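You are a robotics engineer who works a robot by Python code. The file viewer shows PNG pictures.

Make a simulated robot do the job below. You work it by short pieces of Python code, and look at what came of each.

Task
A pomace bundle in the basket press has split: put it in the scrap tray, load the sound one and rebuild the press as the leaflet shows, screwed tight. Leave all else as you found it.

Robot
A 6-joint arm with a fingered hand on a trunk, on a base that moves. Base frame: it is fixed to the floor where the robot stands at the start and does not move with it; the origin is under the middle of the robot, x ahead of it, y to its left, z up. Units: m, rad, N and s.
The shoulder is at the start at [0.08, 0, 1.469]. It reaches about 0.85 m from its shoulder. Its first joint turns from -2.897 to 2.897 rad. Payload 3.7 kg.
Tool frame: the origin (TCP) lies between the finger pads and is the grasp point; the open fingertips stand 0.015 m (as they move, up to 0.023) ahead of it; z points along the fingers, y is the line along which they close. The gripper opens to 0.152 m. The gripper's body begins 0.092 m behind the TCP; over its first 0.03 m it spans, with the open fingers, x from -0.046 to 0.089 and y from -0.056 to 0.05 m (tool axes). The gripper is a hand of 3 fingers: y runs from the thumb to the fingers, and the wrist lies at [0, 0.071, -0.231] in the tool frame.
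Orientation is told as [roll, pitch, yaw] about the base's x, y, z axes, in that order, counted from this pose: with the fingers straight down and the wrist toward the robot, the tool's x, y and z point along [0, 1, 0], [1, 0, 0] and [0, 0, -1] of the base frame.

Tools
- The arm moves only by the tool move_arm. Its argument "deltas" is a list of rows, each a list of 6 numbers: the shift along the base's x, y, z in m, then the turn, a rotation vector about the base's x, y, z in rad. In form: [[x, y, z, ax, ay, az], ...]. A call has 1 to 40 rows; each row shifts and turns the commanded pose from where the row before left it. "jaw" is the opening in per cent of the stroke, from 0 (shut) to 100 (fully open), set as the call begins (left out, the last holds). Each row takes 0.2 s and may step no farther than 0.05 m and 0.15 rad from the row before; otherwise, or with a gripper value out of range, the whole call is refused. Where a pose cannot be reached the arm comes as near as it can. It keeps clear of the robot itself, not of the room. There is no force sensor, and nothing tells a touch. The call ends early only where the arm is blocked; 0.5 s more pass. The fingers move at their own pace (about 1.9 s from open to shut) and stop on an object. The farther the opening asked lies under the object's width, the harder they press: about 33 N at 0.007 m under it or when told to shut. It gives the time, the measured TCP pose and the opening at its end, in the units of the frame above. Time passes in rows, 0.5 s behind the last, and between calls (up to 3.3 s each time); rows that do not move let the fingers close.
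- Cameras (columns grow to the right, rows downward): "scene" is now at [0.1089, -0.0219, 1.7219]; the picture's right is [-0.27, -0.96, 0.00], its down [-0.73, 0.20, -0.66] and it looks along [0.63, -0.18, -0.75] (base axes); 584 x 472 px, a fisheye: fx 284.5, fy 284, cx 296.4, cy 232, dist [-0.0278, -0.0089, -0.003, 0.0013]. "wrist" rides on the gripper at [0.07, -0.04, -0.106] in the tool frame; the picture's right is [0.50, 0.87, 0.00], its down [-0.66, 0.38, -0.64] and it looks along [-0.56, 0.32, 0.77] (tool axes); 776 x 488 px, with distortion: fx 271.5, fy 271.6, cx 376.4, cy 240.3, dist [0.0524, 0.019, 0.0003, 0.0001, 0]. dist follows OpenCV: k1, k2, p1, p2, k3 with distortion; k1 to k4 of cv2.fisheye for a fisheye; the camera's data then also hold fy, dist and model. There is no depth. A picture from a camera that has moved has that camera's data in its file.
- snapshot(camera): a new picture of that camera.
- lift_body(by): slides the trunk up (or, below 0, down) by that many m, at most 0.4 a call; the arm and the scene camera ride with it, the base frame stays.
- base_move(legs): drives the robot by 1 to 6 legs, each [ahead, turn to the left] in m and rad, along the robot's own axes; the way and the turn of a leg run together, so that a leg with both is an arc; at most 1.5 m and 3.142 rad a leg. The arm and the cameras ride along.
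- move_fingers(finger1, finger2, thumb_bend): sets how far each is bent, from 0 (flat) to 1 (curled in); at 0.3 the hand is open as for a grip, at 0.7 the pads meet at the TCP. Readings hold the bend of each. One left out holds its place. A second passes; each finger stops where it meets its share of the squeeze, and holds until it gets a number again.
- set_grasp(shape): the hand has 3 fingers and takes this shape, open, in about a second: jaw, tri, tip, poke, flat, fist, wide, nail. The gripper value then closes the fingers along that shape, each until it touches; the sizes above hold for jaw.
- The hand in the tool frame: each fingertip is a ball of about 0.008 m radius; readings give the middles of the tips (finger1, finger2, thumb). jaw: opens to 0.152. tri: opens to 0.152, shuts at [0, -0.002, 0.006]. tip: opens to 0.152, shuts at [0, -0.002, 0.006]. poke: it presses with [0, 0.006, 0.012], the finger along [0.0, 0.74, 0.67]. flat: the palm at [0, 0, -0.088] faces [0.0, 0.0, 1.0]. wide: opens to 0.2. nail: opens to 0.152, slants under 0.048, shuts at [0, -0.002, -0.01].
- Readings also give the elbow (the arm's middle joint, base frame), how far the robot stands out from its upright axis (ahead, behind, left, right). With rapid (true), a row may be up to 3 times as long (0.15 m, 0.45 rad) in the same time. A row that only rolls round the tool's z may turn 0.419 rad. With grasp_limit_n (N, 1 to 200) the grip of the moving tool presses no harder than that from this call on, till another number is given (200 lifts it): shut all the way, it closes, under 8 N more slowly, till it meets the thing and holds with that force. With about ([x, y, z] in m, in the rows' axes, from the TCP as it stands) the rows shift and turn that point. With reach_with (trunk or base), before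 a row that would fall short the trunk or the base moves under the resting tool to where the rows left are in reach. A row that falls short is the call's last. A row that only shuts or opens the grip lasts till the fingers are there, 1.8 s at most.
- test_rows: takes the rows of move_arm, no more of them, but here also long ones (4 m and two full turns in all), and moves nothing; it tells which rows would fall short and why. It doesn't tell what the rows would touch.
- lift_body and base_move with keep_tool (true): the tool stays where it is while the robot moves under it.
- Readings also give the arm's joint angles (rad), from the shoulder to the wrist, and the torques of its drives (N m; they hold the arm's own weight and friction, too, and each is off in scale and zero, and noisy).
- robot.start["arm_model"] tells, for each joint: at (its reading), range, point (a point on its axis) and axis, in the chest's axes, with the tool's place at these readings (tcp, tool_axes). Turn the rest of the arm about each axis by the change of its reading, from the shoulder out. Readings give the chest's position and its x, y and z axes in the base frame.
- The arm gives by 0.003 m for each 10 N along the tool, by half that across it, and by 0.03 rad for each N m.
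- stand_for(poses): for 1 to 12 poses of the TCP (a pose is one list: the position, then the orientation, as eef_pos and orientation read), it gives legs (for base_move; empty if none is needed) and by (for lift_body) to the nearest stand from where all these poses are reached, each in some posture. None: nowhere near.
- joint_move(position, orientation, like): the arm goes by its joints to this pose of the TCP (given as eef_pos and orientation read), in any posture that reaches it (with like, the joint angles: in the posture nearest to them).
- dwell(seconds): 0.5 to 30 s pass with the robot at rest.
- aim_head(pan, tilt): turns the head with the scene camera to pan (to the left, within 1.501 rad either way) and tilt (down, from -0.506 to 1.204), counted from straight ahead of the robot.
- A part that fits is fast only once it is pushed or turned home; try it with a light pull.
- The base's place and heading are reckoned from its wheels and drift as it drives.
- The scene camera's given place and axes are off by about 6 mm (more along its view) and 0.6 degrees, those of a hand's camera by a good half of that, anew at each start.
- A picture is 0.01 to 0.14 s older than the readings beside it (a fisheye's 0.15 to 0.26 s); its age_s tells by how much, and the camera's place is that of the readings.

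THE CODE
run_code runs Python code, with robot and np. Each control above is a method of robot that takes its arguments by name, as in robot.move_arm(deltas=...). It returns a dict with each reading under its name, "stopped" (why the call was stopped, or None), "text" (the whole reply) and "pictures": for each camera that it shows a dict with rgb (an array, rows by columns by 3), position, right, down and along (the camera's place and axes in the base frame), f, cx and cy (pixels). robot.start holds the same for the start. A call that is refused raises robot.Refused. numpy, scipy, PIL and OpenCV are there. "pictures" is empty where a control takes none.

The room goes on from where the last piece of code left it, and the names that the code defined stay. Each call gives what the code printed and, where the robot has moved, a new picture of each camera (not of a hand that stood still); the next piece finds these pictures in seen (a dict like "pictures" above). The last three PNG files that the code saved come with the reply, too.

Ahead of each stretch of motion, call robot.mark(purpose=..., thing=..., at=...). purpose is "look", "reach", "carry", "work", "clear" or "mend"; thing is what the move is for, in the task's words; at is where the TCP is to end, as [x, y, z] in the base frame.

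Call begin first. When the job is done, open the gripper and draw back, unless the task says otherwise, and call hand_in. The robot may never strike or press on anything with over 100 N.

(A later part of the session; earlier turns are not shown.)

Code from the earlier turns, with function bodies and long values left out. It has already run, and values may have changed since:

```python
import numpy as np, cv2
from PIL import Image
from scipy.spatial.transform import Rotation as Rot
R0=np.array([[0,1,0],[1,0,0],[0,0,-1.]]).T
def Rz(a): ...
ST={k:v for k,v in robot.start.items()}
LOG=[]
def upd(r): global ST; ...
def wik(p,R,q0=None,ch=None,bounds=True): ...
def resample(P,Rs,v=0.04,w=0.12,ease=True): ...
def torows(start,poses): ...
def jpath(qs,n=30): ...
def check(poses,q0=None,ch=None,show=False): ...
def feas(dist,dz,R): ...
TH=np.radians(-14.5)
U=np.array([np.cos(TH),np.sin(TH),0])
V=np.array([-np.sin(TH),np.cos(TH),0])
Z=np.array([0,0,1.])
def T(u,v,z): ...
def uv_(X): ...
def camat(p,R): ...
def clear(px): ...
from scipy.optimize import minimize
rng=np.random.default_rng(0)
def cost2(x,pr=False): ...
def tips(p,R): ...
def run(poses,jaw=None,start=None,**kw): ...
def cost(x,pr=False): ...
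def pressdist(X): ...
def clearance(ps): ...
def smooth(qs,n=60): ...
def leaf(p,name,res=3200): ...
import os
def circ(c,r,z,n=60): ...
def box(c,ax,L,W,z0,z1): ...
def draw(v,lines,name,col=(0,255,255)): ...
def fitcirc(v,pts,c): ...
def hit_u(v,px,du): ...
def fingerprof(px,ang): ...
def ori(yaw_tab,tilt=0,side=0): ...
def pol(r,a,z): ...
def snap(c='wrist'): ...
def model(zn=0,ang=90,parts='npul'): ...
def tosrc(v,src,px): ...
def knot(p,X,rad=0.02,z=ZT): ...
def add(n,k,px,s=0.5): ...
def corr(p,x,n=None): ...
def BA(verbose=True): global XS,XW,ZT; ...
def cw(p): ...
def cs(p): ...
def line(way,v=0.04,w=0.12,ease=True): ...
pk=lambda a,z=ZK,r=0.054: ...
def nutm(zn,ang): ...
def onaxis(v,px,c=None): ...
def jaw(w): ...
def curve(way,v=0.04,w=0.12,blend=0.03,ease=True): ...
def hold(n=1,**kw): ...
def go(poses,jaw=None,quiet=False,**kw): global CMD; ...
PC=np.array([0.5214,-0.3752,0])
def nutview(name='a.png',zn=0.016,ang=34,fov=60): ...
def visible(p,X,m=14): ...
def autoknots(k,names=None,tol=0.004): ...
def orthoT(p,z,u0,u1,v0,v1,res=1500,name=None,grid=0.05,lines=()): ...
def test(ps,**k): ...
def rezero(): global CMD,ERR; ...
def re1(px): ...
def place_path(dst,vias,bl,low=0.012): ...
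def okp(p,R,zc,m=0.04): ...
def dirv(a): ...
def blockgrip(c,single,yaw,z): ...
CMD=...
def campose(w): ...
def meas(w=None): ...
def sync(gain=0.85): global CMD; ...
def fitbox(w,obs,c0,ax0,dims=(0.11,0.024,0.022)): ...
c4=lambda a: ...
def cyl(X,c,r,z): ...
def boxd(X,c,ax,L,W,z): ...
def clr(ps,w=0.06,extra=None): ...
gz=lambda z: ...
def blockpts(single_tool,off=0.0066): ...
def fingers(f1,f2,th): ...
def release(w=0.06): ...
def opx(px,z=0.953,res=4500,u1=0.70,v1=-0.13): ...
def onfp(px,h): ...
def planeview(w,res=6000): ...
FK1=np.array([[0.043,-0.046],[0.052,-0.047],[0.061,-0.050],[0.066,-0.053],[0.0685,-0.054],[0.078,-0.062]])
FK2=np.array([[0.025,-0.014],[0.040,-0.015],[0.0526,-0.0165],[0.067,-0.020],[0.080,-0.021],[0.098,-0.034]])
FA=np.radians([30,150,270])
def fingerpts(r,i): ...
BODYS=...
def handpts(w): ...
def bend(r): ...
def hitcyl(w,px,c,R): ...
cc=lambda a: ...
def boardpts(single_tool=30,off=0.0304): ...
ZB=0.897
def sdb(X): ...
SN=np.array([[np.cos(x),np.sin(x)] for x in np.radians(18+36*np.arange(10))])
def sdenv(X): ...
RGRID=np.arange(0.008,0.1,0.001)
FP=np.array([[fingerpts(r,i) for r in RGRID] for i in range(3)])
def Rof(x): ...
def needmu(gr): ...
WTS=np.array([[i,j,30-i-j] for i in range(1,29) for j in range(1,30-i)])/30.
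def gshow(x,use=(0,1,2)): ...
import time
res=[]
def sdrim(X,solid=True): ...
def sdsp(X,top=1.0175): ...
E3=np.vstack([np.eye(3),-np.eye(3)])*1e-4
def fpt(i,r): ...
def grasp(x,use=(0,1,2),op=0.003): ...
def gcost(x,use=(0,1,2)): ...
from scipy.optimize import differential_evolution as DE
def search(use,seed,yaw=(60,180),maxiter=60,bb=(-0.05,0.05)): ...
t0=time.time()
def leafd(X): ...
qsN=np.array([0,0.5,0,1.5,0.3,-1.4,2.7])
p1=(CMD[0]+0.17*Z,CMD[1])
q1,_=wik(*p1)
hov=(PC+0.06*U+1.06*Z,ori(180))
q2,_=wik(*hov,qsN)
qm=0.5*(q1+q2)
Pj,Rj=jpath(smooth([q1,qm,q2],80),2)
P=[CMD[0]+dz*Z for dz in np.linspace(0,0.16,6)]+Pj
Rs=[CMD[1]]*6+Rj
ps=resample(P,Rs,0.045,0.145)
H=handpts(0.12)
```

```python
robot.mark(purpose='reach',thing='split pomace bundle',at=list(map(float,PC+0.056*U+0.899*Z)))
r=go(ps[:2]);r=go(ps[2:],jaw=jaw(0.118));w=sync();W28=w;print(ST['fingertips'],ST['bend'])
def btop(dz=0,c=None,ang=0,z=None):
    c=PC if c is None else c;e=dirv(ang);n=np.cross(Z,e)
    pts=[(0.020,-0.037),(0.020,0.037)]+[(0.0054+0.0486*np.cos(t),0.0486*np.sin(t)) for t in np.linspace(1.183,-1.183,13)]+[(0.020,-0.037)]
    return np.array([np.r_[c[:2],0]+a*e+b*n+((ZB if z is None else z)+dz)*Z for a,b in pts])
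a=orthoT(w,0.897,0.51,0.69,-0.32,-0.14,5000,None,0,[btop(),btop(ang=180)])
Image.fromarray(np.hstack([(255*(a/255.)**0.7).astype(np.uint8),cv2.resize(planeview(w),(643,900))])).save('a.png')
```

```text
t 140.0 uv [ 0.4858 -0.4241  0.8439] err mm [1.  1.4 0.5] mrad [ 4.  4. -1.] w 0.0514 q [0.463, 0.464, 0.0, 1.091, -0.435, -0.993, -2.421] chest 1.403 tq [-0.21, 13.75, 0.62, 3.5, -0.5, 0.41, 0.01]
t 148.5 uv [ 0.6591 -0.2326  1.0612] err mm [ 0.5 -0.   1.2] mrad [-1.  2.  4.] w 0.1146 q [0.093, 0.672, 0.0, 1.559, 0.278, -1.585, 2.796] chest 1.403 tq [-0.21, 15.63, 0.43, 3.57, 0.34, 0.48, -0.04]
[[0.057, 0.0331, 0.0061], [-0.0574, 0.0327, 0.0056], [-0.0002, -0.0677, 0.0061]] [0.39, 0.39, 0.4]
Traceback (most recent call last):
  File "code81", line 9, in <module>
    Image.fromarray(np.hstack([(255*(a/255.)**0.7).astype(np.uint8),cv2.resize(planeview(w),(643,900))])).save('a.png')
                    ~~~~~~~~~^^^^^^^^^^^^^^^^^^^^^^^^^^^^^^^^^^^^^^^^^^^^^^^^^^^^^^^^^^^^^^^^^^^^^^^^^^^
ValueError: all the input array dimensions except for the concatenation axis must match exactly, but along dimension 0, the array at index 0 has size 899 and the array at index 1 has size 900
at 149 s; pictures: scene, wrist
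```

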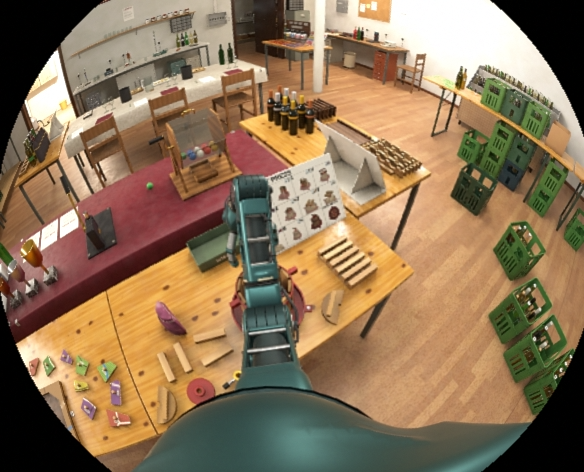

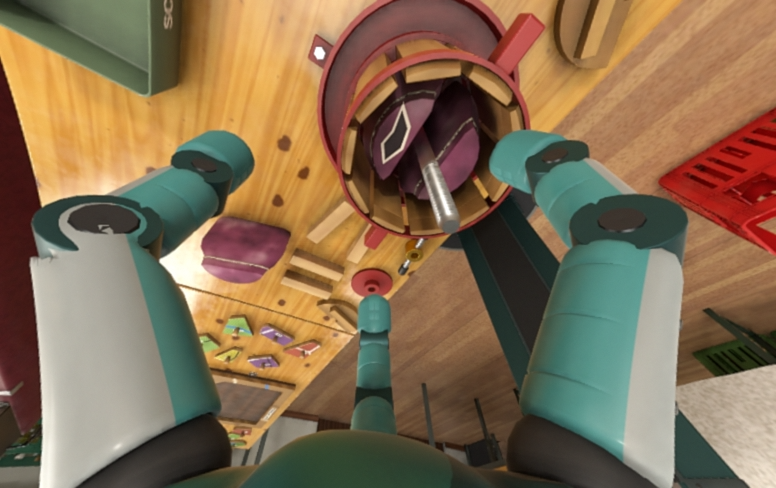

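```python
Image.fromarray((255*(a/255.)**0.7).astype(np.uint8)).save('a.png');Image.fromarray(planeview(w)).save('b.png')
print(onfp((621,219),0.01),onfp((551,157),0.0085))
```

```text
[ 0.0698 -0.0556] [ 0.0716 -0.0207]
at 149 s; pictures: a.png, b.png
```

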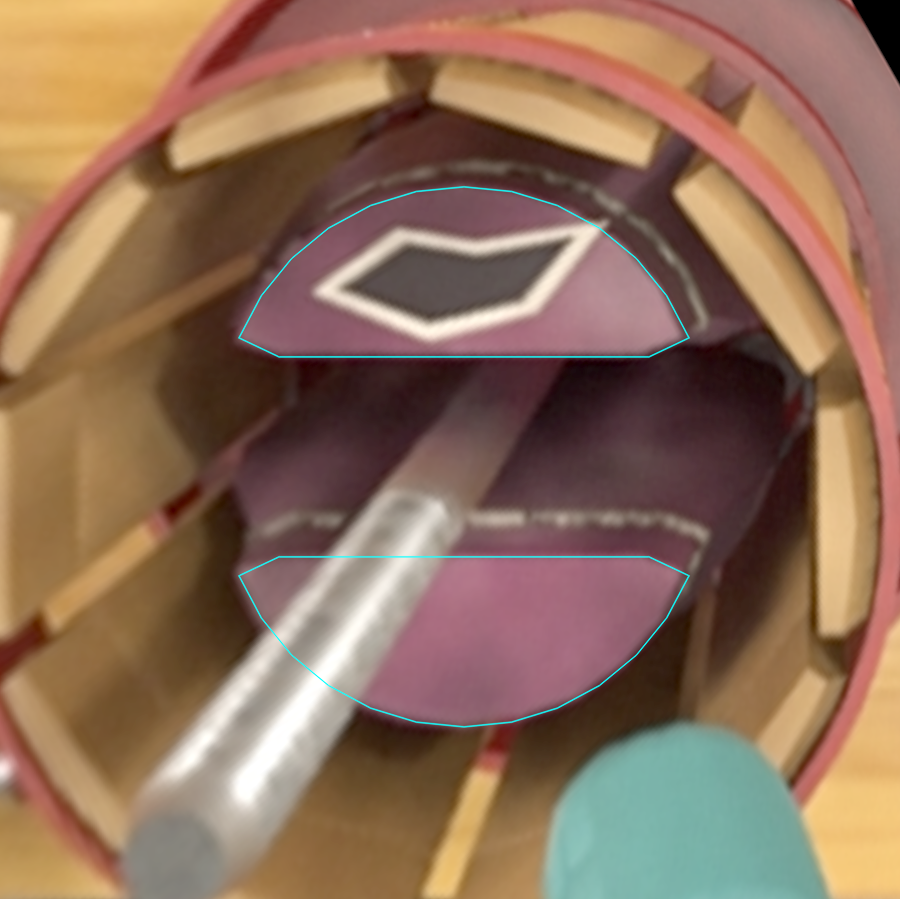

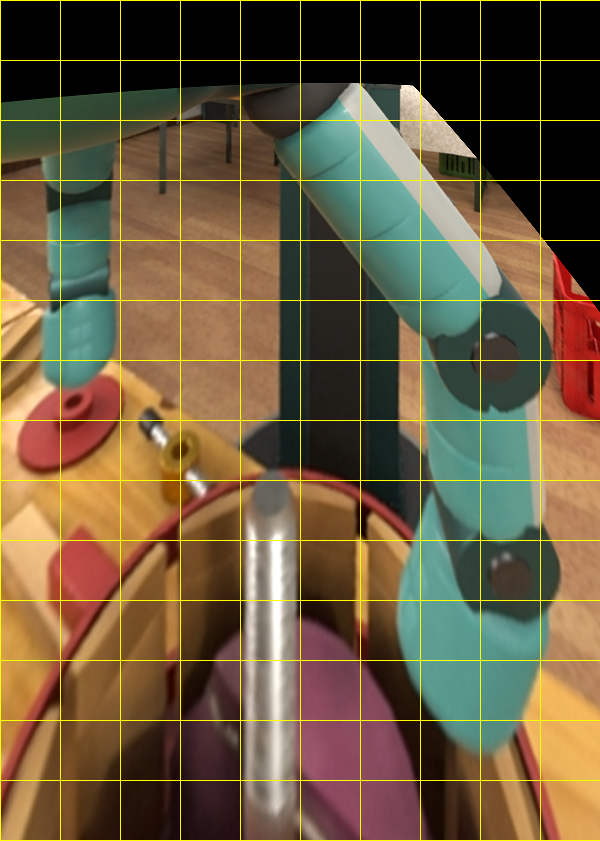

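```python
FR=[0.008,0.0245,0.038,0.066,0.085,0.11]
FK1[3]=[0.0698,-0.0556];FK2[3]=[0.0716,-0.0207]
RB=Rot.from_rotvec(np.radians(3.5)*V).as_matrix()@ori(180)
GB=(PC+0.057*U+0.8955*Z,RB)
ps=line([CMD,(GB[0]+0.09*Z,RB),(GB[0]+0.036*Z,RB)],0.03)
r=go(ps);w=sync();W29=w;print(ST['fingertips'])
tp=CMD[0]+np.array(ST['fingertips'])@CMD[1].T;print(uv_(tp-PC))
stv=np.array([PC+0.927*Z+0.0746*dirv(a) for a in range(0,361,36)])
k2=[CMD[0]+CMD[1]@np.array([0.0716*np.cos(t),0.0716*np.sin(t),-0.0207]) for t in FA[:2]]
a=orthoT(w,0.927,0.51,0.70,-0.325,-0.14,5000,None,0,[stv]+[circ(k,0.009,0.927) for k in k2])
Image.fromarray((255*(a/255.)**0.7).astype(np.uint8)).save('a.png')
a=orthoT(W28,0.927,0.51,0.70,-0.325,-0.14,5000,None,0,[stv]+[circ(k,0.009,0.927) for k in k2])
Image.fromarray((255*(a/255.)**0.7).astype(np.uint8)).save('b.png')
```

```text
t 150.1 uv [ 0.6577 -0.2327  0.9309] err mm [ 1.9 -0.5 -0.6] mrad [-2.  1.  7.] w 0.1145 q [0.084, 0.581, 0.0, 1.229, 0.267, -1.23, 2.691] chest 1.403 tq [-0.55, 14.55, 0.55, 3.94, 0.24, 0.58, 0.02]
[[0.057, 0.0331, 0.0061], [-0.0574, 0.0327, 0.0056], [-0.0002, -0.0677, 0.0061]]
[[ 0.0256 -0.0571  0.927 ]
 [ 0.0255  0.0573  0.9273]
 [ 0.1259  0.0005  0.9206]]
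at 150 s; pictures: scene, wrist, a.png, b.png
```

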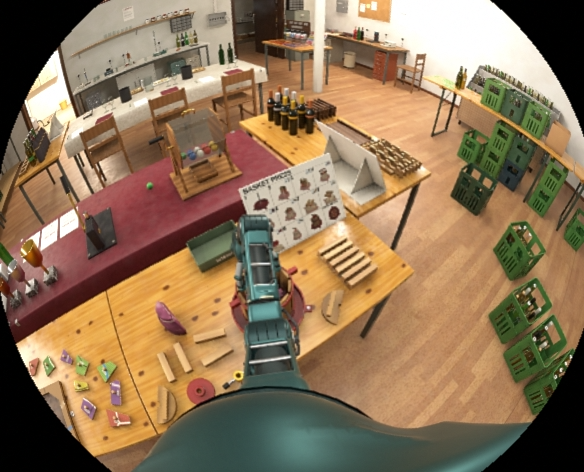

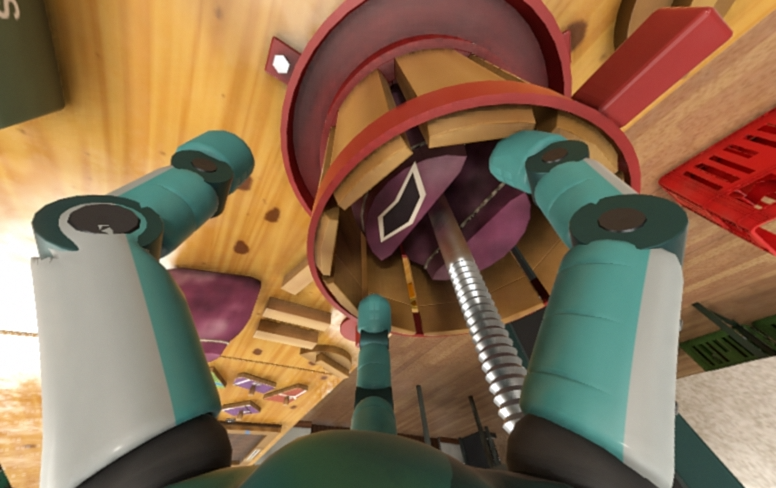

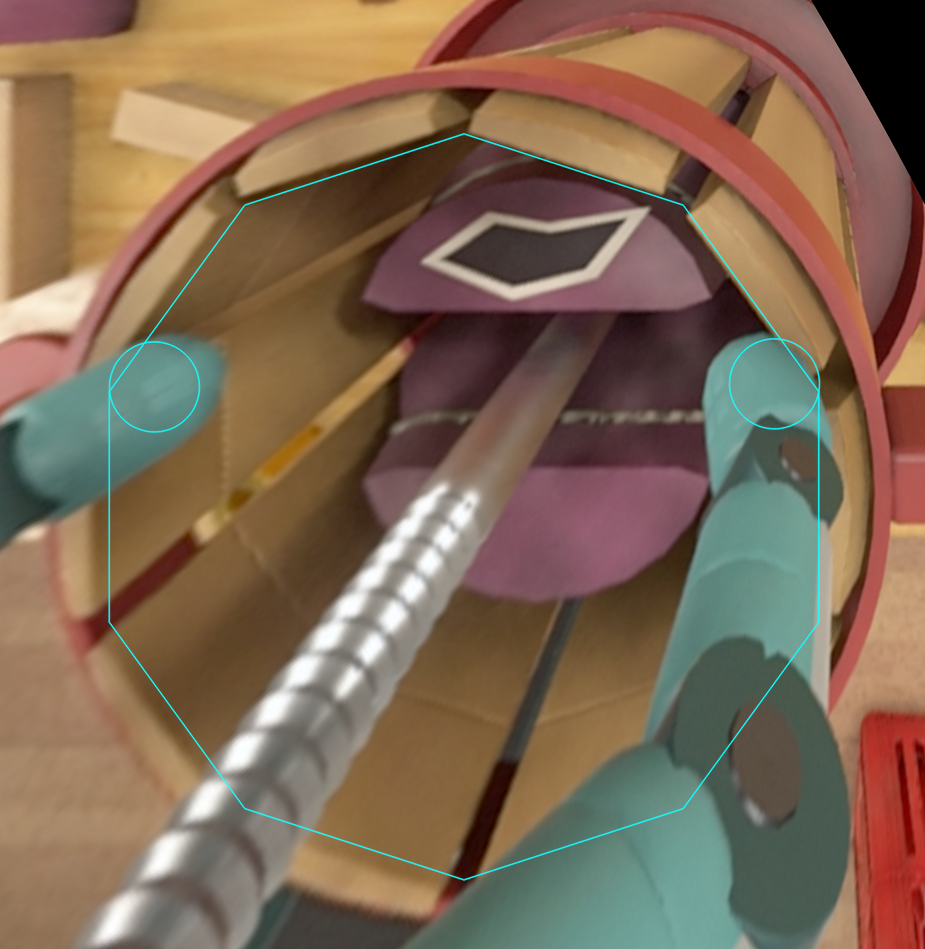

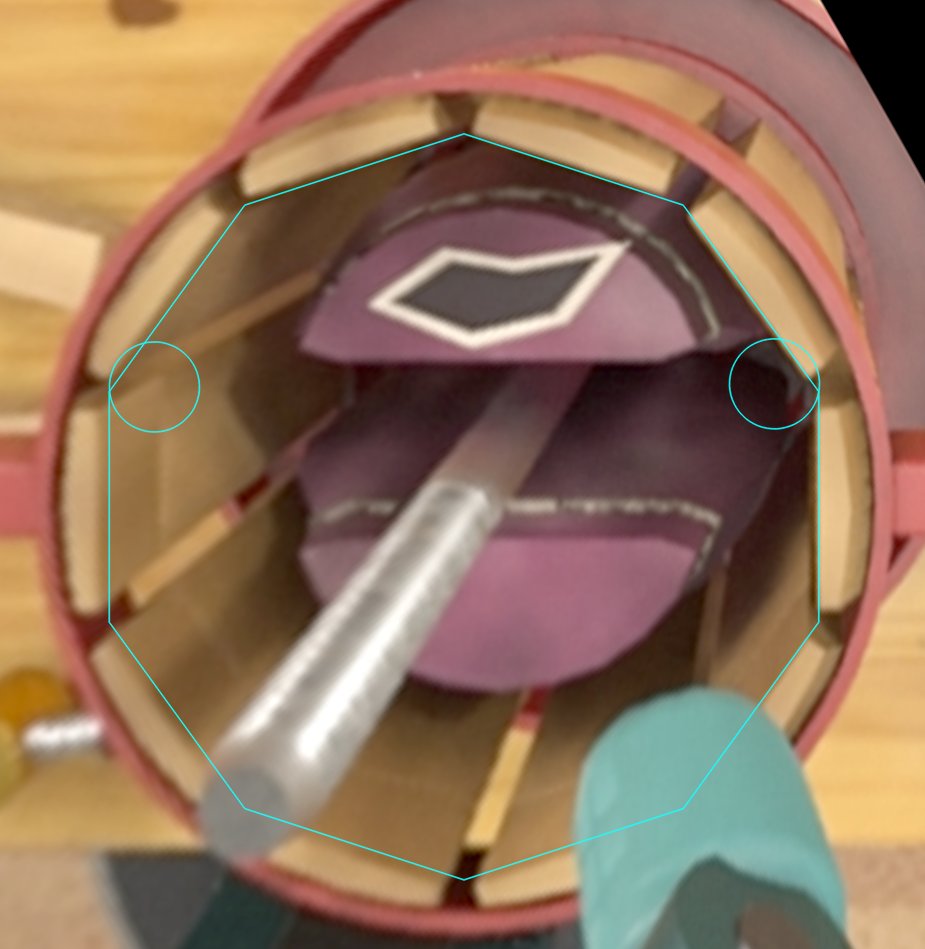

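```python
GB=(PC+0.0575*U+0.0003*V+0.8955*Z,RB)
tq0=np.array(ST['joint torques'])
r=go([(GB[0]+dz*Z,RB) for dz in (0.029,0.022,0.015,0.009,0.004,0)],grasp_limit_n=200);w=sync();W30=w
def tipsw():
    tp=CMD[0]+np.array(ST['fingertips'])@CMD[1].T;return uv_(tp-PC)
print(ST['fingertips'],ST['bend'],tipsw())
```

```text
t 151.8 uv [ 0.6537 -0.2312  0.8965] err mm [-2.1  1.8  1. ] mrad [-5.  3. -4.] w 0.1174 q [0.084, 0.567, 0.0, 1.122, 0.276, -1.112, 2.663] chest 1.403 tq [0.24, 13.79, 0.51, 3.69, 0.26, 0.52, -0.02]
[[0.057, 0.0331, 0.0061], [-0.0579, 0.033, 0.0074], [-0.0002, -0.0677, 0.0061]] [0.39, 0.39, 0.39] [[ 0.0224 -0.0564  0.892 ]
 [ 0.0228  0.0585  0.8903]
 [ 0.1231  0.0005  0.8856]]
at 152 s; pictures: scene, wrist
```

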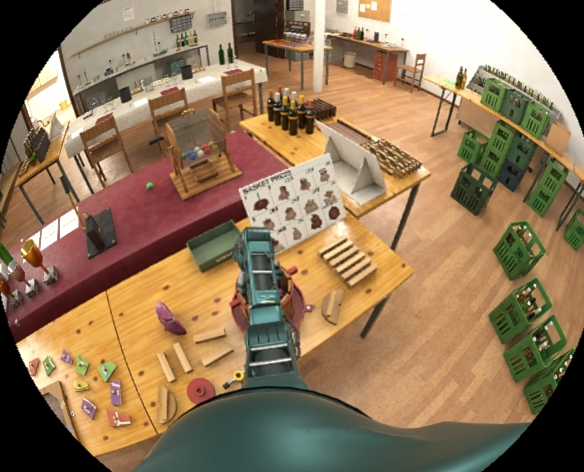

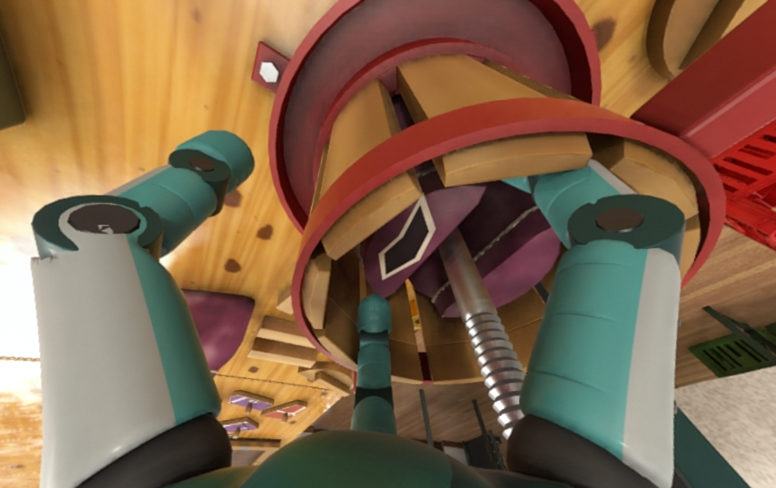

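```python
r=upd(robot.move_fingers(finger1=0.46,finger2=0.46));w=sync();W31=w
t=np.array(ST['fingertips']);print(np.hypot(t[:,0],t[:,1]),t[:,2],ST['bend'],tipsw(),ST['joint torques'])
Image.fromarray(np.hstack([cv2.resize(x['rgb'][100:400,290:620],None,fx=2.7,fy=2.7,interpolation=cv2.INTER_CUBIC) for x in (W30,W31)])).save('a.png')
```

```text
[0.0587 0.059  0.0677] [0.0062 0.0071 0.0061] [0.43, 0.44, 0.41] [[ 0.0257 -0.05    0.8914]
 [ 0.0263  0.0521  0.8903]
 [ 0.1228  0.0006  0.8854]] [1.6, 15.46, 0.57, 3.87, -0.52, 0.83, -0.22]
at 153 s; pictures: scene, wrist, a.png
```

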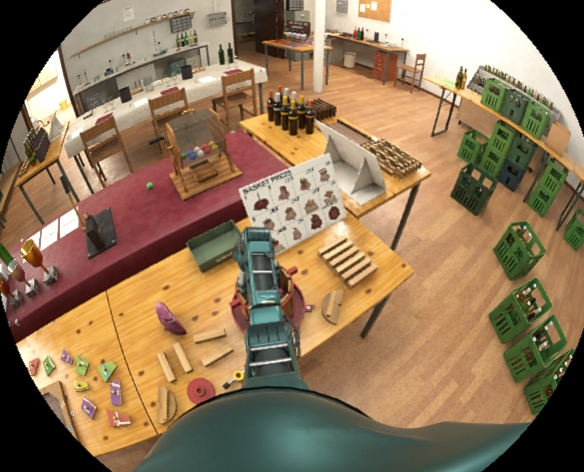

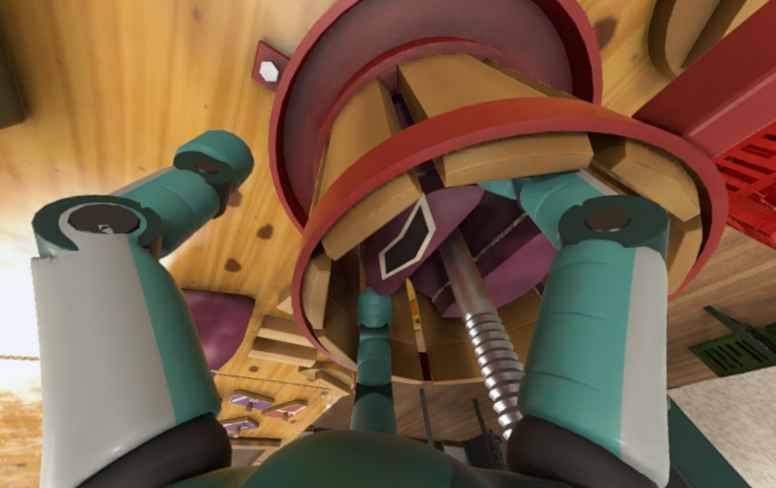

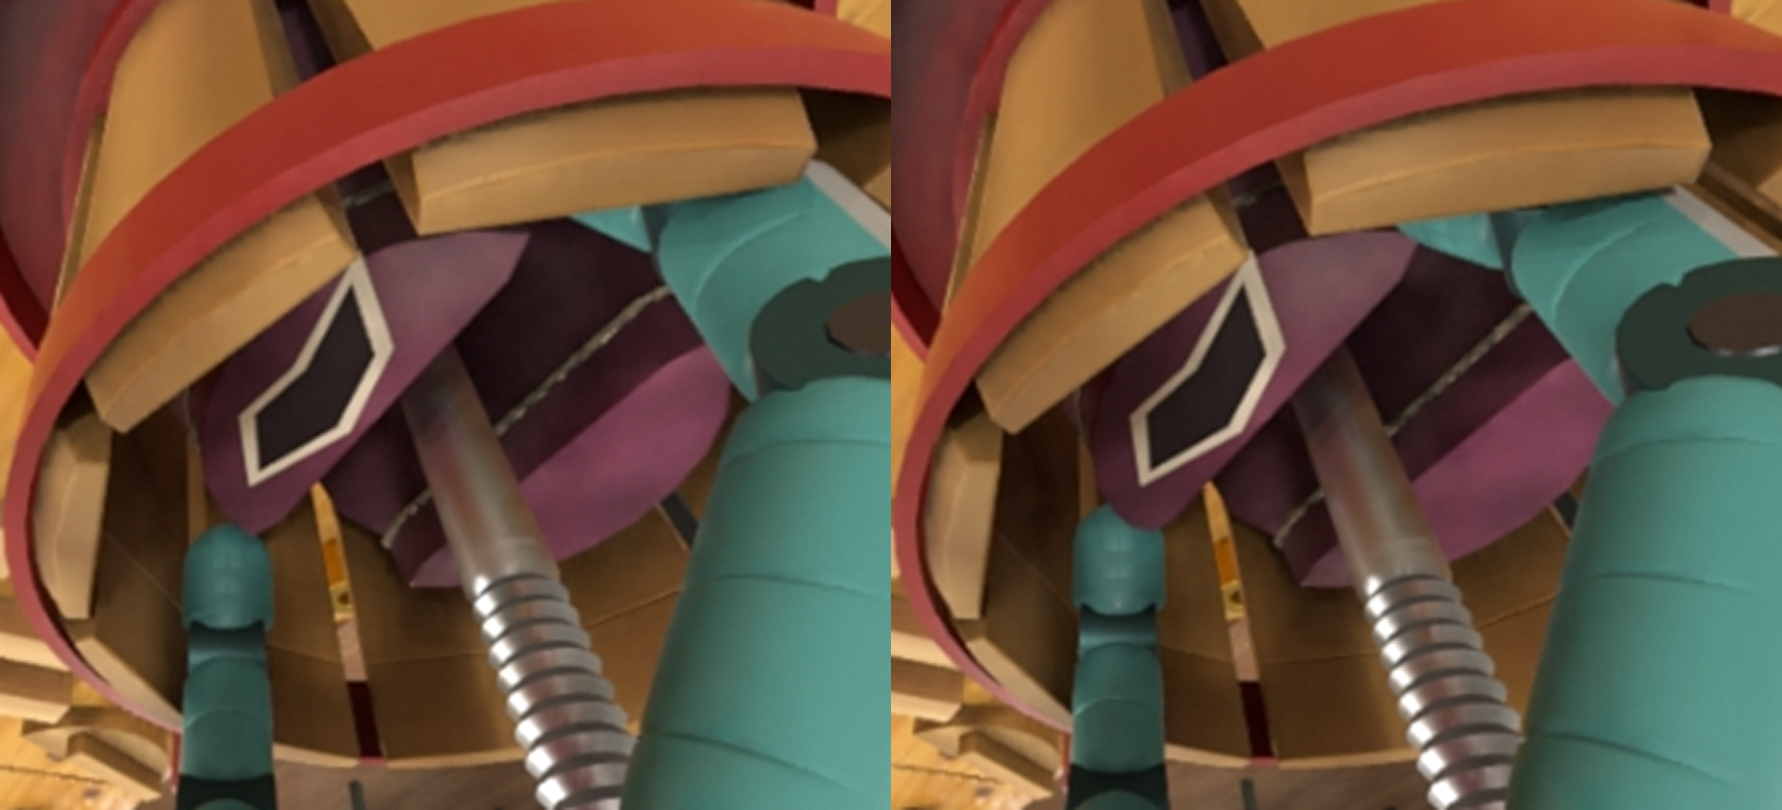

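```python
robot.mark(purpose='carry',thing='split pomace bundle to the scrap tray',at=list(map(float,T(0.96,-0.21,0.862))))
p0=CMD[0].copy()
r=go([(p0+dz*Z,RB) for dz in (0.003,0.008,0.014,0.02)]);w=sync();W32=w
t=np.array(ST['fingertips']);print(np.hypot(t[:,0],t[:,1]),t[:,2],ST['bend'],tipsw())
Image.fromarray(np.hstack([cv2.resize(x['rgb'][100:400,290:620],None,fx=2.7,fy=2.7,interpolation=cv2.INTER_CUBIC) for x in (W31,W32)])).save('a.png')
```

```text
t 153.9 uv [ 0.6538 -0.2317  0.9161] err mm [-0.4  0.4  0.4] mrad [-3.  1. -6.] w 0.0864 q [0.086, 0.567, 0.0, 1.197, 0.269, -1.183, 2.686] chest 1.404 tq [-0.45, 14.75, 0.61, 4.06, 0.12, 0.42, 0.05]
[0.0496 0.0461 0.068 ] [0.0054 0.0058 0.0065] [0.49, 0.5, 0.41] [[ 0.0308 -0.0428  0.912 ]
 [ 0.0334  0.0403  0.9113]
 [ 0.1236 -0.0005  0.9052]]
at 154 s; pictures: scene, wrist, a.png
```

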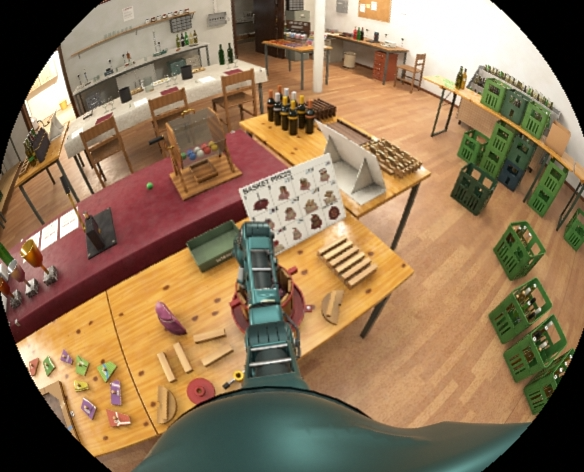

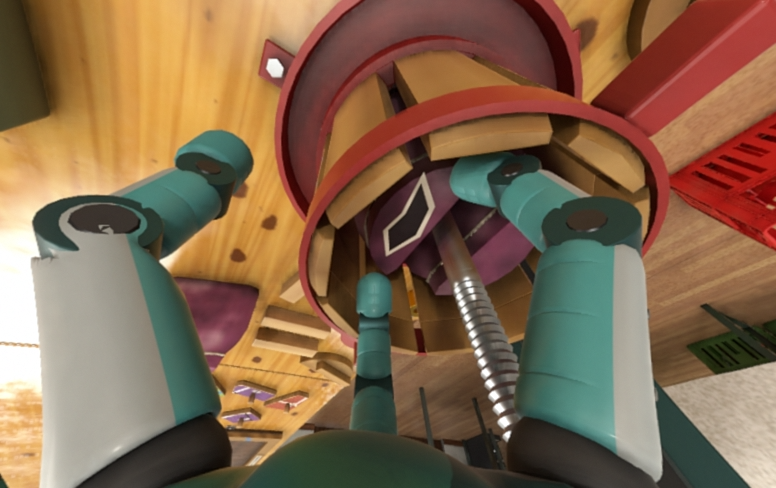

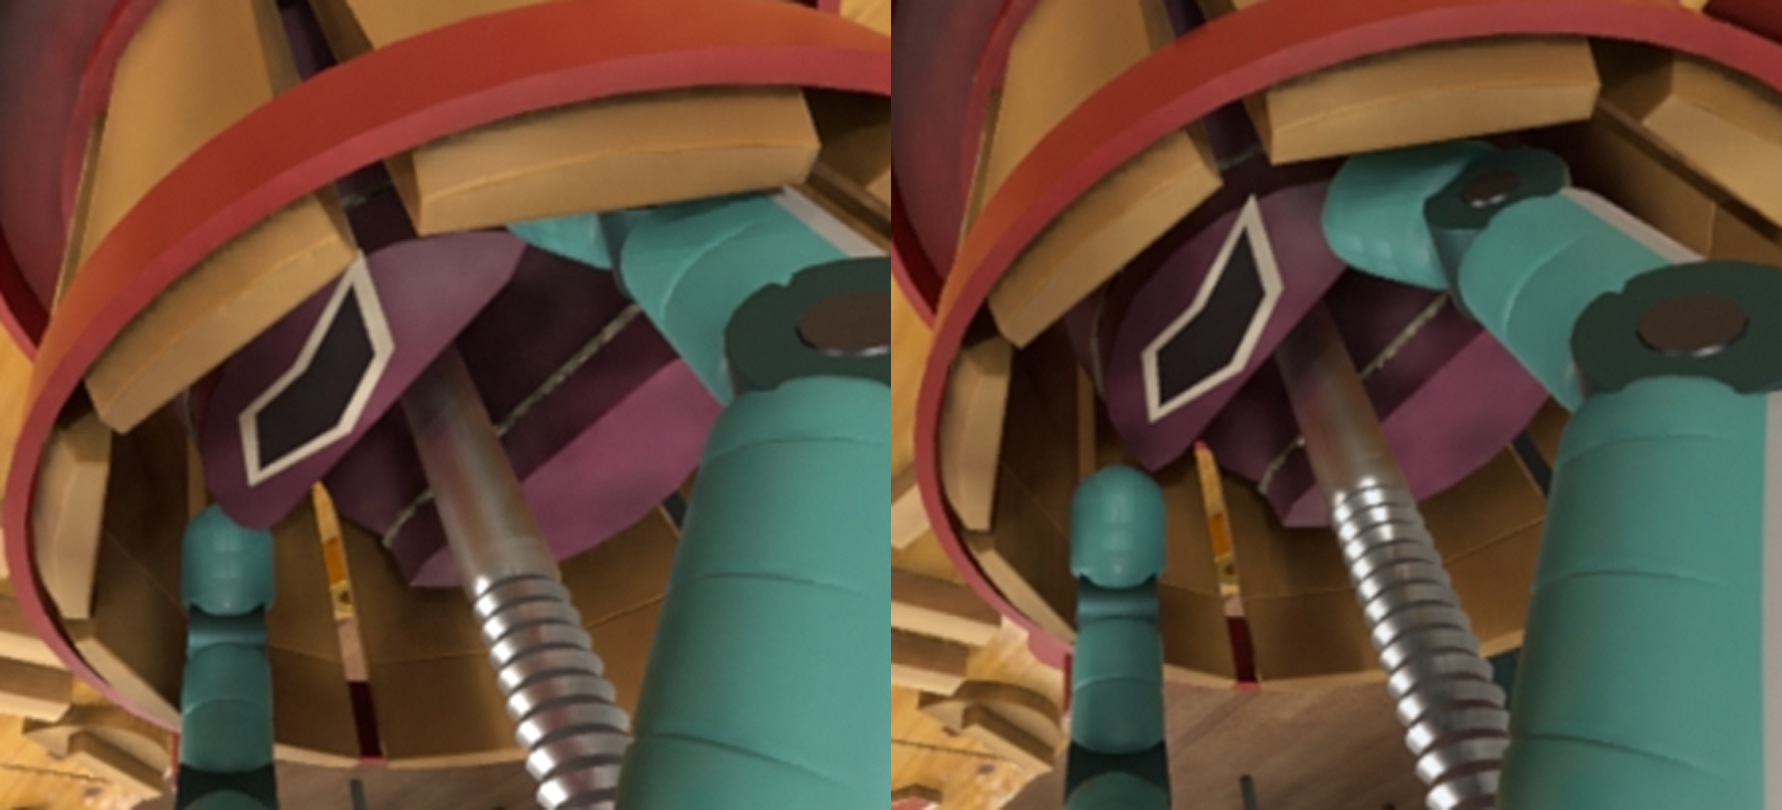

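```python
ims=[(255*(orthoT(x,0.897,0.585,0.675,-0.30,-0.165,6500,None,0,[btop()])/255.)**0.65).astype(np.uint8) for x in (W29,W30,W31,W32)]
Image.fromarray(np.vstack([np.hstack(ims[:2]),np.hstack(ims[2:])])).save('a.png')
for r_ in LOG[-4:]: print(r_['time_s'],r_['joint torques'],r_['grip_width'])
```

```text
150.1 [-0.55, 14.55, 0.55, 3.94, 0.24, 0.58, 0.02] 0.1145
151.8 [0.24, 13.79, 0.51, 3.69, 0.26, 0.52, -0.02] 0.1174
152.7 [1.6, 15.46, 0.57, 3.87, -0.52, 0.83, -0.22] 0.0945
153.9 [-0.45, 14.75, 0.61, 4.06, 0.12, 0.42, 0.05] 0.0864
at 154 s; pictures: a.png
```

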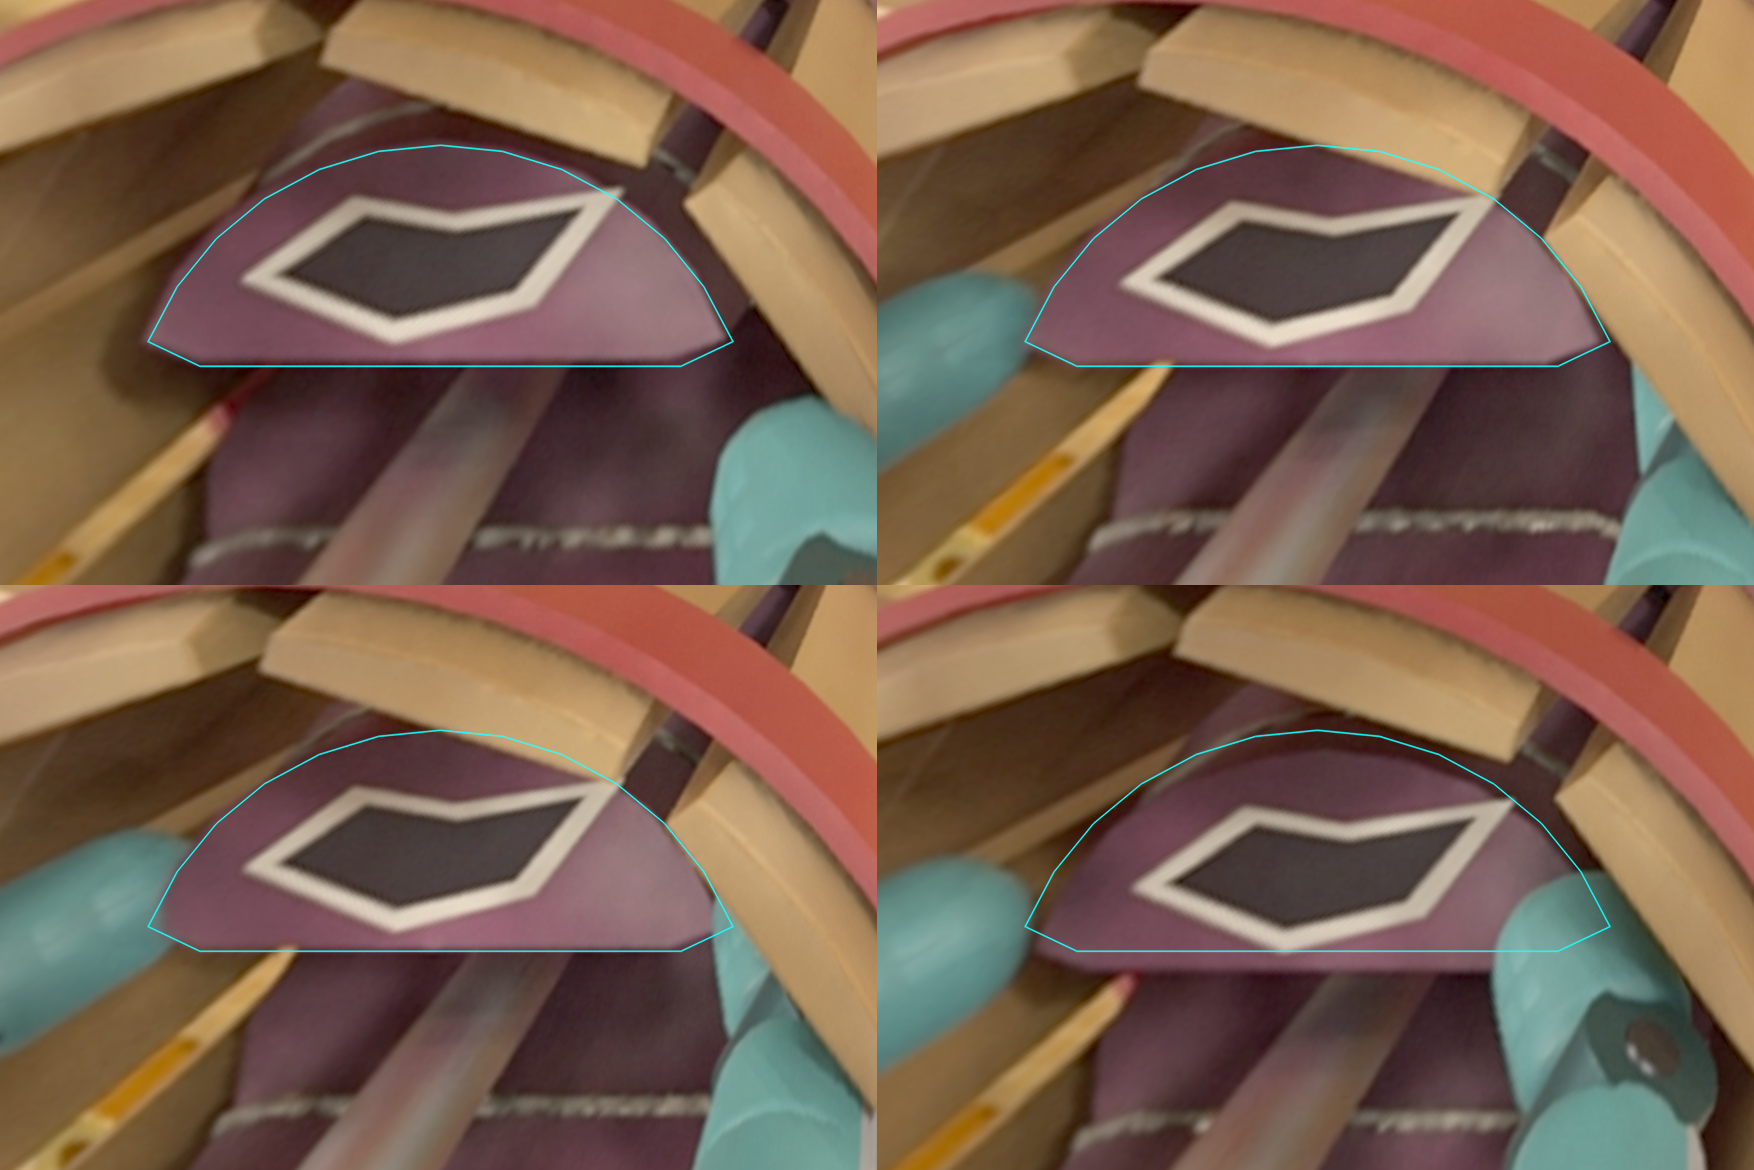

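```python
def fingerpts(r,i):
    k1=[np.interp(r,FR,FK1[:,j]) for j in (0,1)];k2=[np.interp(r,FR,FK2[:,j]) for j in (0,1)]
    c=np.array([(r,0.0065,0.0075),(k2[0],k2[1],0.0088),(k1[0],k1[1],0.010),(0.038,-0.098,0.0115)])
    t=np.linspace(0,3,19);x=np.stack([np.interp(t,[0,1,2,3],c[:,j]) for j in range(3)],1)
    return np.c_[x[:,0]*np.cos(FA[i]),x[:,0]*np.sin(FA[i]),x[:,1],x[:,2]]
FP=np.array([[fingerpts(r,i) for r in RGRID] for i in range(3)])
sdb0=sdb
BSH=np.array([-0.003,-0.002,0])   # split bundle relative to the basket centre
def grasp(x,use=(0,1,2),op=0.002):
    p=x[:3];R=Rof(x);rs=[];cs_=[];ns=[];miss=0;bz=0
    XA=p+FP[:,:,:6,:3]@R.T;DA=sdb(XA-BSH)-FP[:,:,:6,3]
    for i in range(3):
        if i not in use: rs.append(0.084);continue
        X=XA[i];D=DA[i];d=D.min(1);k=np.nonzero(d<0)[0]
        if len(k)==0 or k[-1]==len(RGRID)-1: miss+=abs(d.min())+0.002;rs.append(0.04);continue
        k=k[-1];t=d[k+1]/(d[k+1]-d[k]);rs.append(RGRID[k+1]-0.001*t)
        j=D[k].argmin();c=X[k,j]*t+X[k+1,j]*(1-t);g_=sdb(c-BSH+E3);n=g_[:3]-g_[3:];n/=np.linalg.norm(n)
        cs_.append(c-n*0.0075);ns.append(n);bz=max(bz,X[k,0,2])
    if miss: return dict(miss=miss)
    H=np.vstack([fpt(i,rs[i]+op) for i in range(3)]+[BODYS]);X=p+H[:,:3]@R.T
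    sol=np.zeros(len(H),bool)
    for i in use: sol[19*i:19*i+19]=True
    rim=(np.where(sol,sdrim(X)+0.0005,sdrim(X,False))-H[:,3]).min()
    sp=(sdsp(X+[0.001,0,0])-H[:,3]).min();ot=(sdb(X*[-1,1,1])-H[:,3]).min()
    return dict(rs=np.array(rs),c=np.array(cs_),n=np.array(ns),miss=miss,rim=rim,sp=sp,ot=ot,R=R,p=p,bz=bz)
def gcost(x,use=(0,1,2)):
    gr=grasp(x,use)
    if gr['miss']: return 100+2000*gr['miss']
    ang=np.degrees(needmu(gr));cl=np.array([gr['rim'],gr['sp']-0.002,gr['ot']])
    lim=sum(max(0,0.013-gr['rs'][i]) for i in use)
    wide=max(0,np.linalg.norm(gr['c'][0]-gr['c'][1])-0.05) if len(use)==2 else 0
    return -1000*min(cl.min(),0.002)+500*np.maximum(-cl,0).sum()+0.25*ang+1500*max(gr['bz']-(ZB-0.004),0)+0.01*np.degrees(np.hypot(x[4],x[5]))+1000*lim+500*wide
def search(use,seed,yaw=(-180,180),maxiter=120,bb=(-0.06,0.06)):
    s=DE(gcost,[(0.0,0.08),bb,(0.875,0.93),np.radians(yaw),(-1.1,1.1),(-0.9,0.7)],args=(use,),seed=seed,maxiter=maxiter,popsize=14,tol=1e-4,polish=False,mutation=(0.4,0.9),recombination=0.9)
    return s.x
t0=time.time();SOL=[]
for use in ((0,1),(0,2),(1,2)):
    for seed,yw in enumerate(((-180,-60),(-60,60),(60,180))):
        x=search(use,seed,yw);print(use,end=' ');gshow(x,use);SOL.append((use,x))
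print(time.time()-t0)
```

```text
(0, 1) cost 5.6 p [0.0507 0.0226 0.8953] yaw -119 tilt(a,b) [-16. -10.] r [0.013 0.045 0.084] clear rim 2.0 sp 4.0 ot 2.0 ang 30 
    contacts [[0.051, 0.009, 0.892], [0.015, 0.019, 0.88]]
(0, 1) cost 20.3 p [ 0.0114 -0.0087  0.8914] yaw -54 tilt(a,b) [26. -7.] r [0.048 0.013 0.084] clear rim -8.0 sp 2.0 ot 7.7 ang 32 
    contacts [[0.052, -0.003, 0.892], [0.015, -0.016, 0.879]]
(0, 1) cost 6.9 p [ 0.028  -0.05    0.8957] yaw 85 tilt(a,b) [  6. -16.] r [0.028 0.013 0.084] clear rim 1.1 sp 3.1 ot 1.1 ang 32 
    contacts [[0.015, -0.033, 0.884], [0.036, -0.039, 0.892]]
(0, 2) cost 19.6 p [0.0115 0.0076 0.8899] yaw -60 tilt(a,b) [-26. -11.] r [0.047 0.084 0.013] clear rim -7.6 sp 2.0 ot 2.9 ang 32 
    contacts [[0.051, 0.006, 0.892], [0.014, 0.015, 0.877]]
(0, 2) cost 7.8 p [ 0.0547 -0.0162  0.8913] yaw 10 tilt(a,b) [35. -6.] r [0.013 0.084 0.05 ] clear rim 2.0 sp 4.0 ot 2.0 ang 38 
    contacts [[0.052, -0.003, 0.892], [0.014, -0.018, 0.875]]
(0, 2) cost 7.9 p [0.0545 0.0163 0.8913] yaw 110 tilt(a,b) [-36.  -6.] r [0.05  0.084 0.013] clear rim 1.9 sp 3.9 ot 1.9 ang 38 
    contacts [[0.014, 0.018, 0.875], [0.052, 0.002, 0.892]]
(1, 2) cost 5.8 p [ 0.0517 -0.0233  0.8955] yaw -119 tilt(a,b) [ 15. -10.] r [0.084 0.046 0.013] clear rim 2.0 sp 4.0 ot 2.0 ang 31 
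    contacts [[0.015, -0.021, 0.88], [0.051, -0.01, 0.892]]
(1, 2) cost 5.5 p [0.0506 0.0228 0.8955] yaw 1 tilt(a,b) [-15. -10.] r [0.084 0.013 0.045] clear rim 2.0 sp 4.0 ot 2.0 ang 29 
    contacts [[0.051, 0.009, 0.892], [0.015, 0.019, 0.88]]
(1, 2) cost 19.6 p [ 0.0114 -0.0077  0.8894] yaw 60 tilt(a,b) [ 26. -12.] r [0.084 0.048 0.013] clear rim -7.6 sp 2.0 ot 2.7 ang 32 
    contacts [[0.052, -0.006, 0.892], [0.014, -0.015, 0.877]]
81.15499567985535
at 154 s; pictures: none, as the robot has not moved
```

```python
RB=Rot.from_rotvec(np.radians(6.5)*V).as_matrix()@ori(180)
GB=(PC+0.0512*U-0.0005*V+0.8916*Z,RB)
robot.mark(purpose='mend',thing='split pomace bundle: pinch it again',at=list(map(float,GB[0])))
r=upd(robot.move_fingers(finger1=0.40,finger2=0.40));print(ST['fingertips'],ST['bend'])
r=go([(GB[0]+0.020*Z+0.002*U,Rot.from_rotvec(np.radians(5.5)*V).as_matrix()@ori(180))]+[(GB[0]+dz*Z,RB) for dz in (0.014,0.008,0.003,0)]);w=sync();W33=w
def fstate():
    t=np.array(ST['fingertips']);print('t',ST['time_s'],'r',np.hypot(t[:,0],t[:,1]),'z',t[:,2],ST['bend'],'tq',ST['joint torques']);print(tipsw()[:2].round(4).tolist())
fstate()
Image.fromarray((255*(orthoT(w,0.897,0.585,0.675,-0.30,-0.165,6500,None,0,[btop(c=PC-0.003*U-0.0015*V)])/255.)**0.65).astype(np.uint8)).save('a.png')
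```

```text
[[0.0567, 0.0322, 0.0057], [-0.0573, 0.0329, 0.0073], [-0.0002, -0.0674, 0.006]] [0.4, 0.4, 0.41]
t 156.1 uv [ 0.6504 -0.2318  0.8905] err mm [ 0.8  1.2 -1.1] mrad [ 2. -5.  1.] w 0.0996 q [0.082, 0.593, 0.0, 1.068, 0.264, -1.131, 2.662] chest 1.404 tq [0.26, 15.25, 0.54, 4.01, -0.01, 0.59, -0.09]
t 156.1 r [0.0642 0.0661 0.0674] z [0.0056 0.0073 0.006 ] [0.4, 0.4, 0.4] tq [0.26, 15.25, 0.54, 4.01, -0.01, 0.59, -0.09]
[[0.0185, -0.0547, 0.8895], [0.0181, 0.0577, 0.8881]]
at 156 s; pictures: scene, wrist, a.png
```

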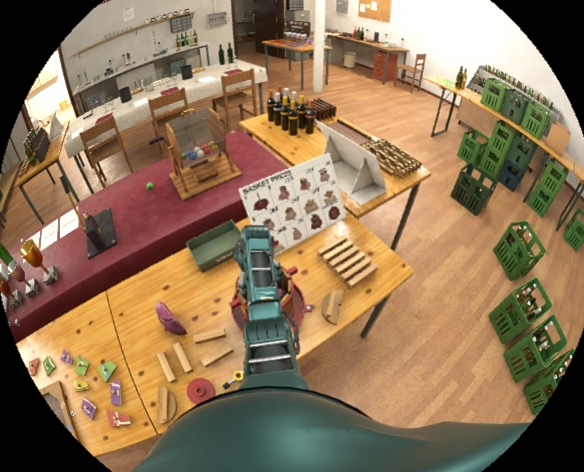

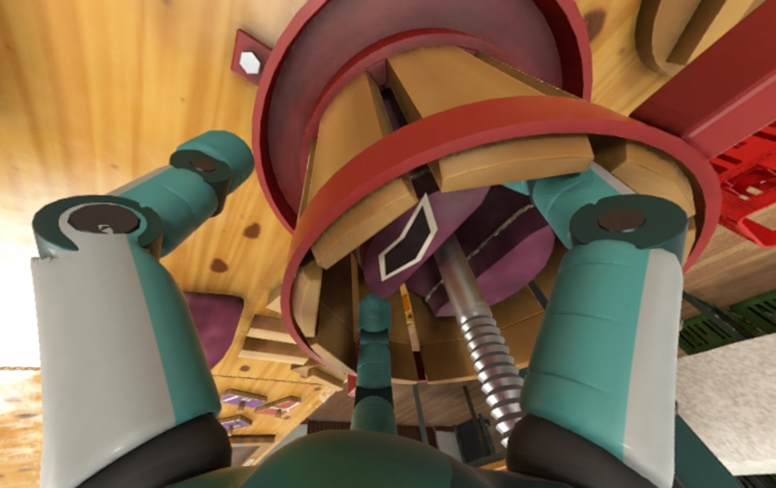

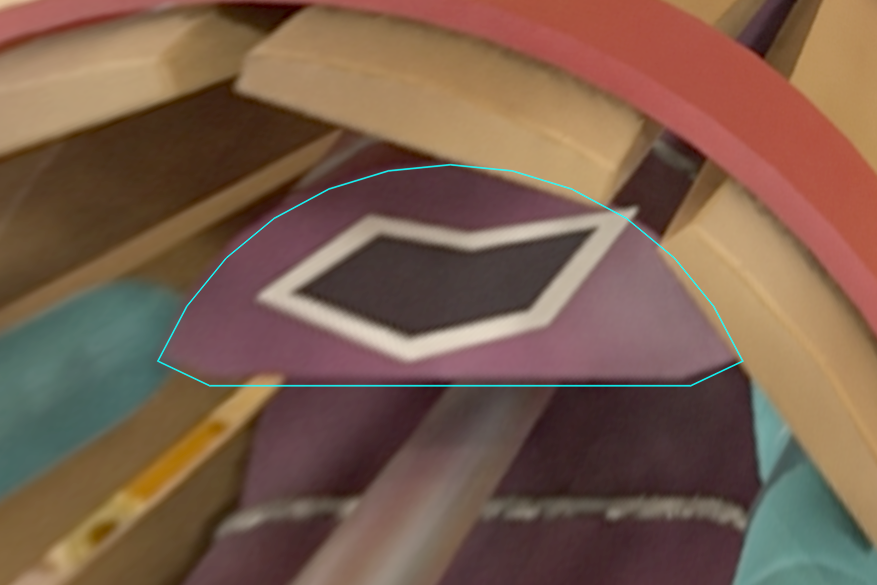

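```python
r=upd(robot.move_fingers(finger1=0.50,finger2=0.50));w=sync();W34=w;fstate()
p0=CMD[0].copy()
robot.mark(purpose='carry',thing='split pomace bundle to the scrap tray',at=list(map(float,T(0.96,-0.21,0.862))))
r=go([(p0+dz*Z,RB) for dz in (0.002,0.004)]);w=sync();W35=w;fstate()
Image.fromarray(np.hstack([cv2.resize(x['rgb'][150:350,330:560],None,fx=2.7,fy=2.7,interpolation=cv2.INTER_CUBIC) for x in (W33,W34,W35)])).save('a.png')
```

```text
t 157.0 r [0.0614 0.057  0.0674] z [0.0065 0.0069 0.006 ] [0.42, 0.44, 0.41] tq [-0.32, 15.27, 0.53, 3.82, 0.49, 0.73, -0.05]
[[0.02, -0.0536, 0.8888], [0.0215, 0.0485, 0.8883]]
t 157.7 uv [ 0.6507 -0.2328  0.8939] err mm [ 0.8  0.2 -2.1] mrad [9. 1. 5.] w 0.0974 q [0.084, 0.597, 0.0, 1.072, 0.264, -1.143, 2.663] chest 1.403 tq [0.49, 17.53, 0.44, 4.91, 0.35, 0.52, -0.04]
t 157.7 r [0.0623 0.0561 0.0674] z [0.0071 0.0067 0.006 ] [0.42, 0.45, 0.41] tq [0.49, 17.53, 0.44, 4.91, 0.35, 0.52, -0.04]
[[0.0196, -0.0542, 0.8905], [0.0231, 0.0484, 0.891]]
at 158 s; pictures: scene, wrist, a.png
```

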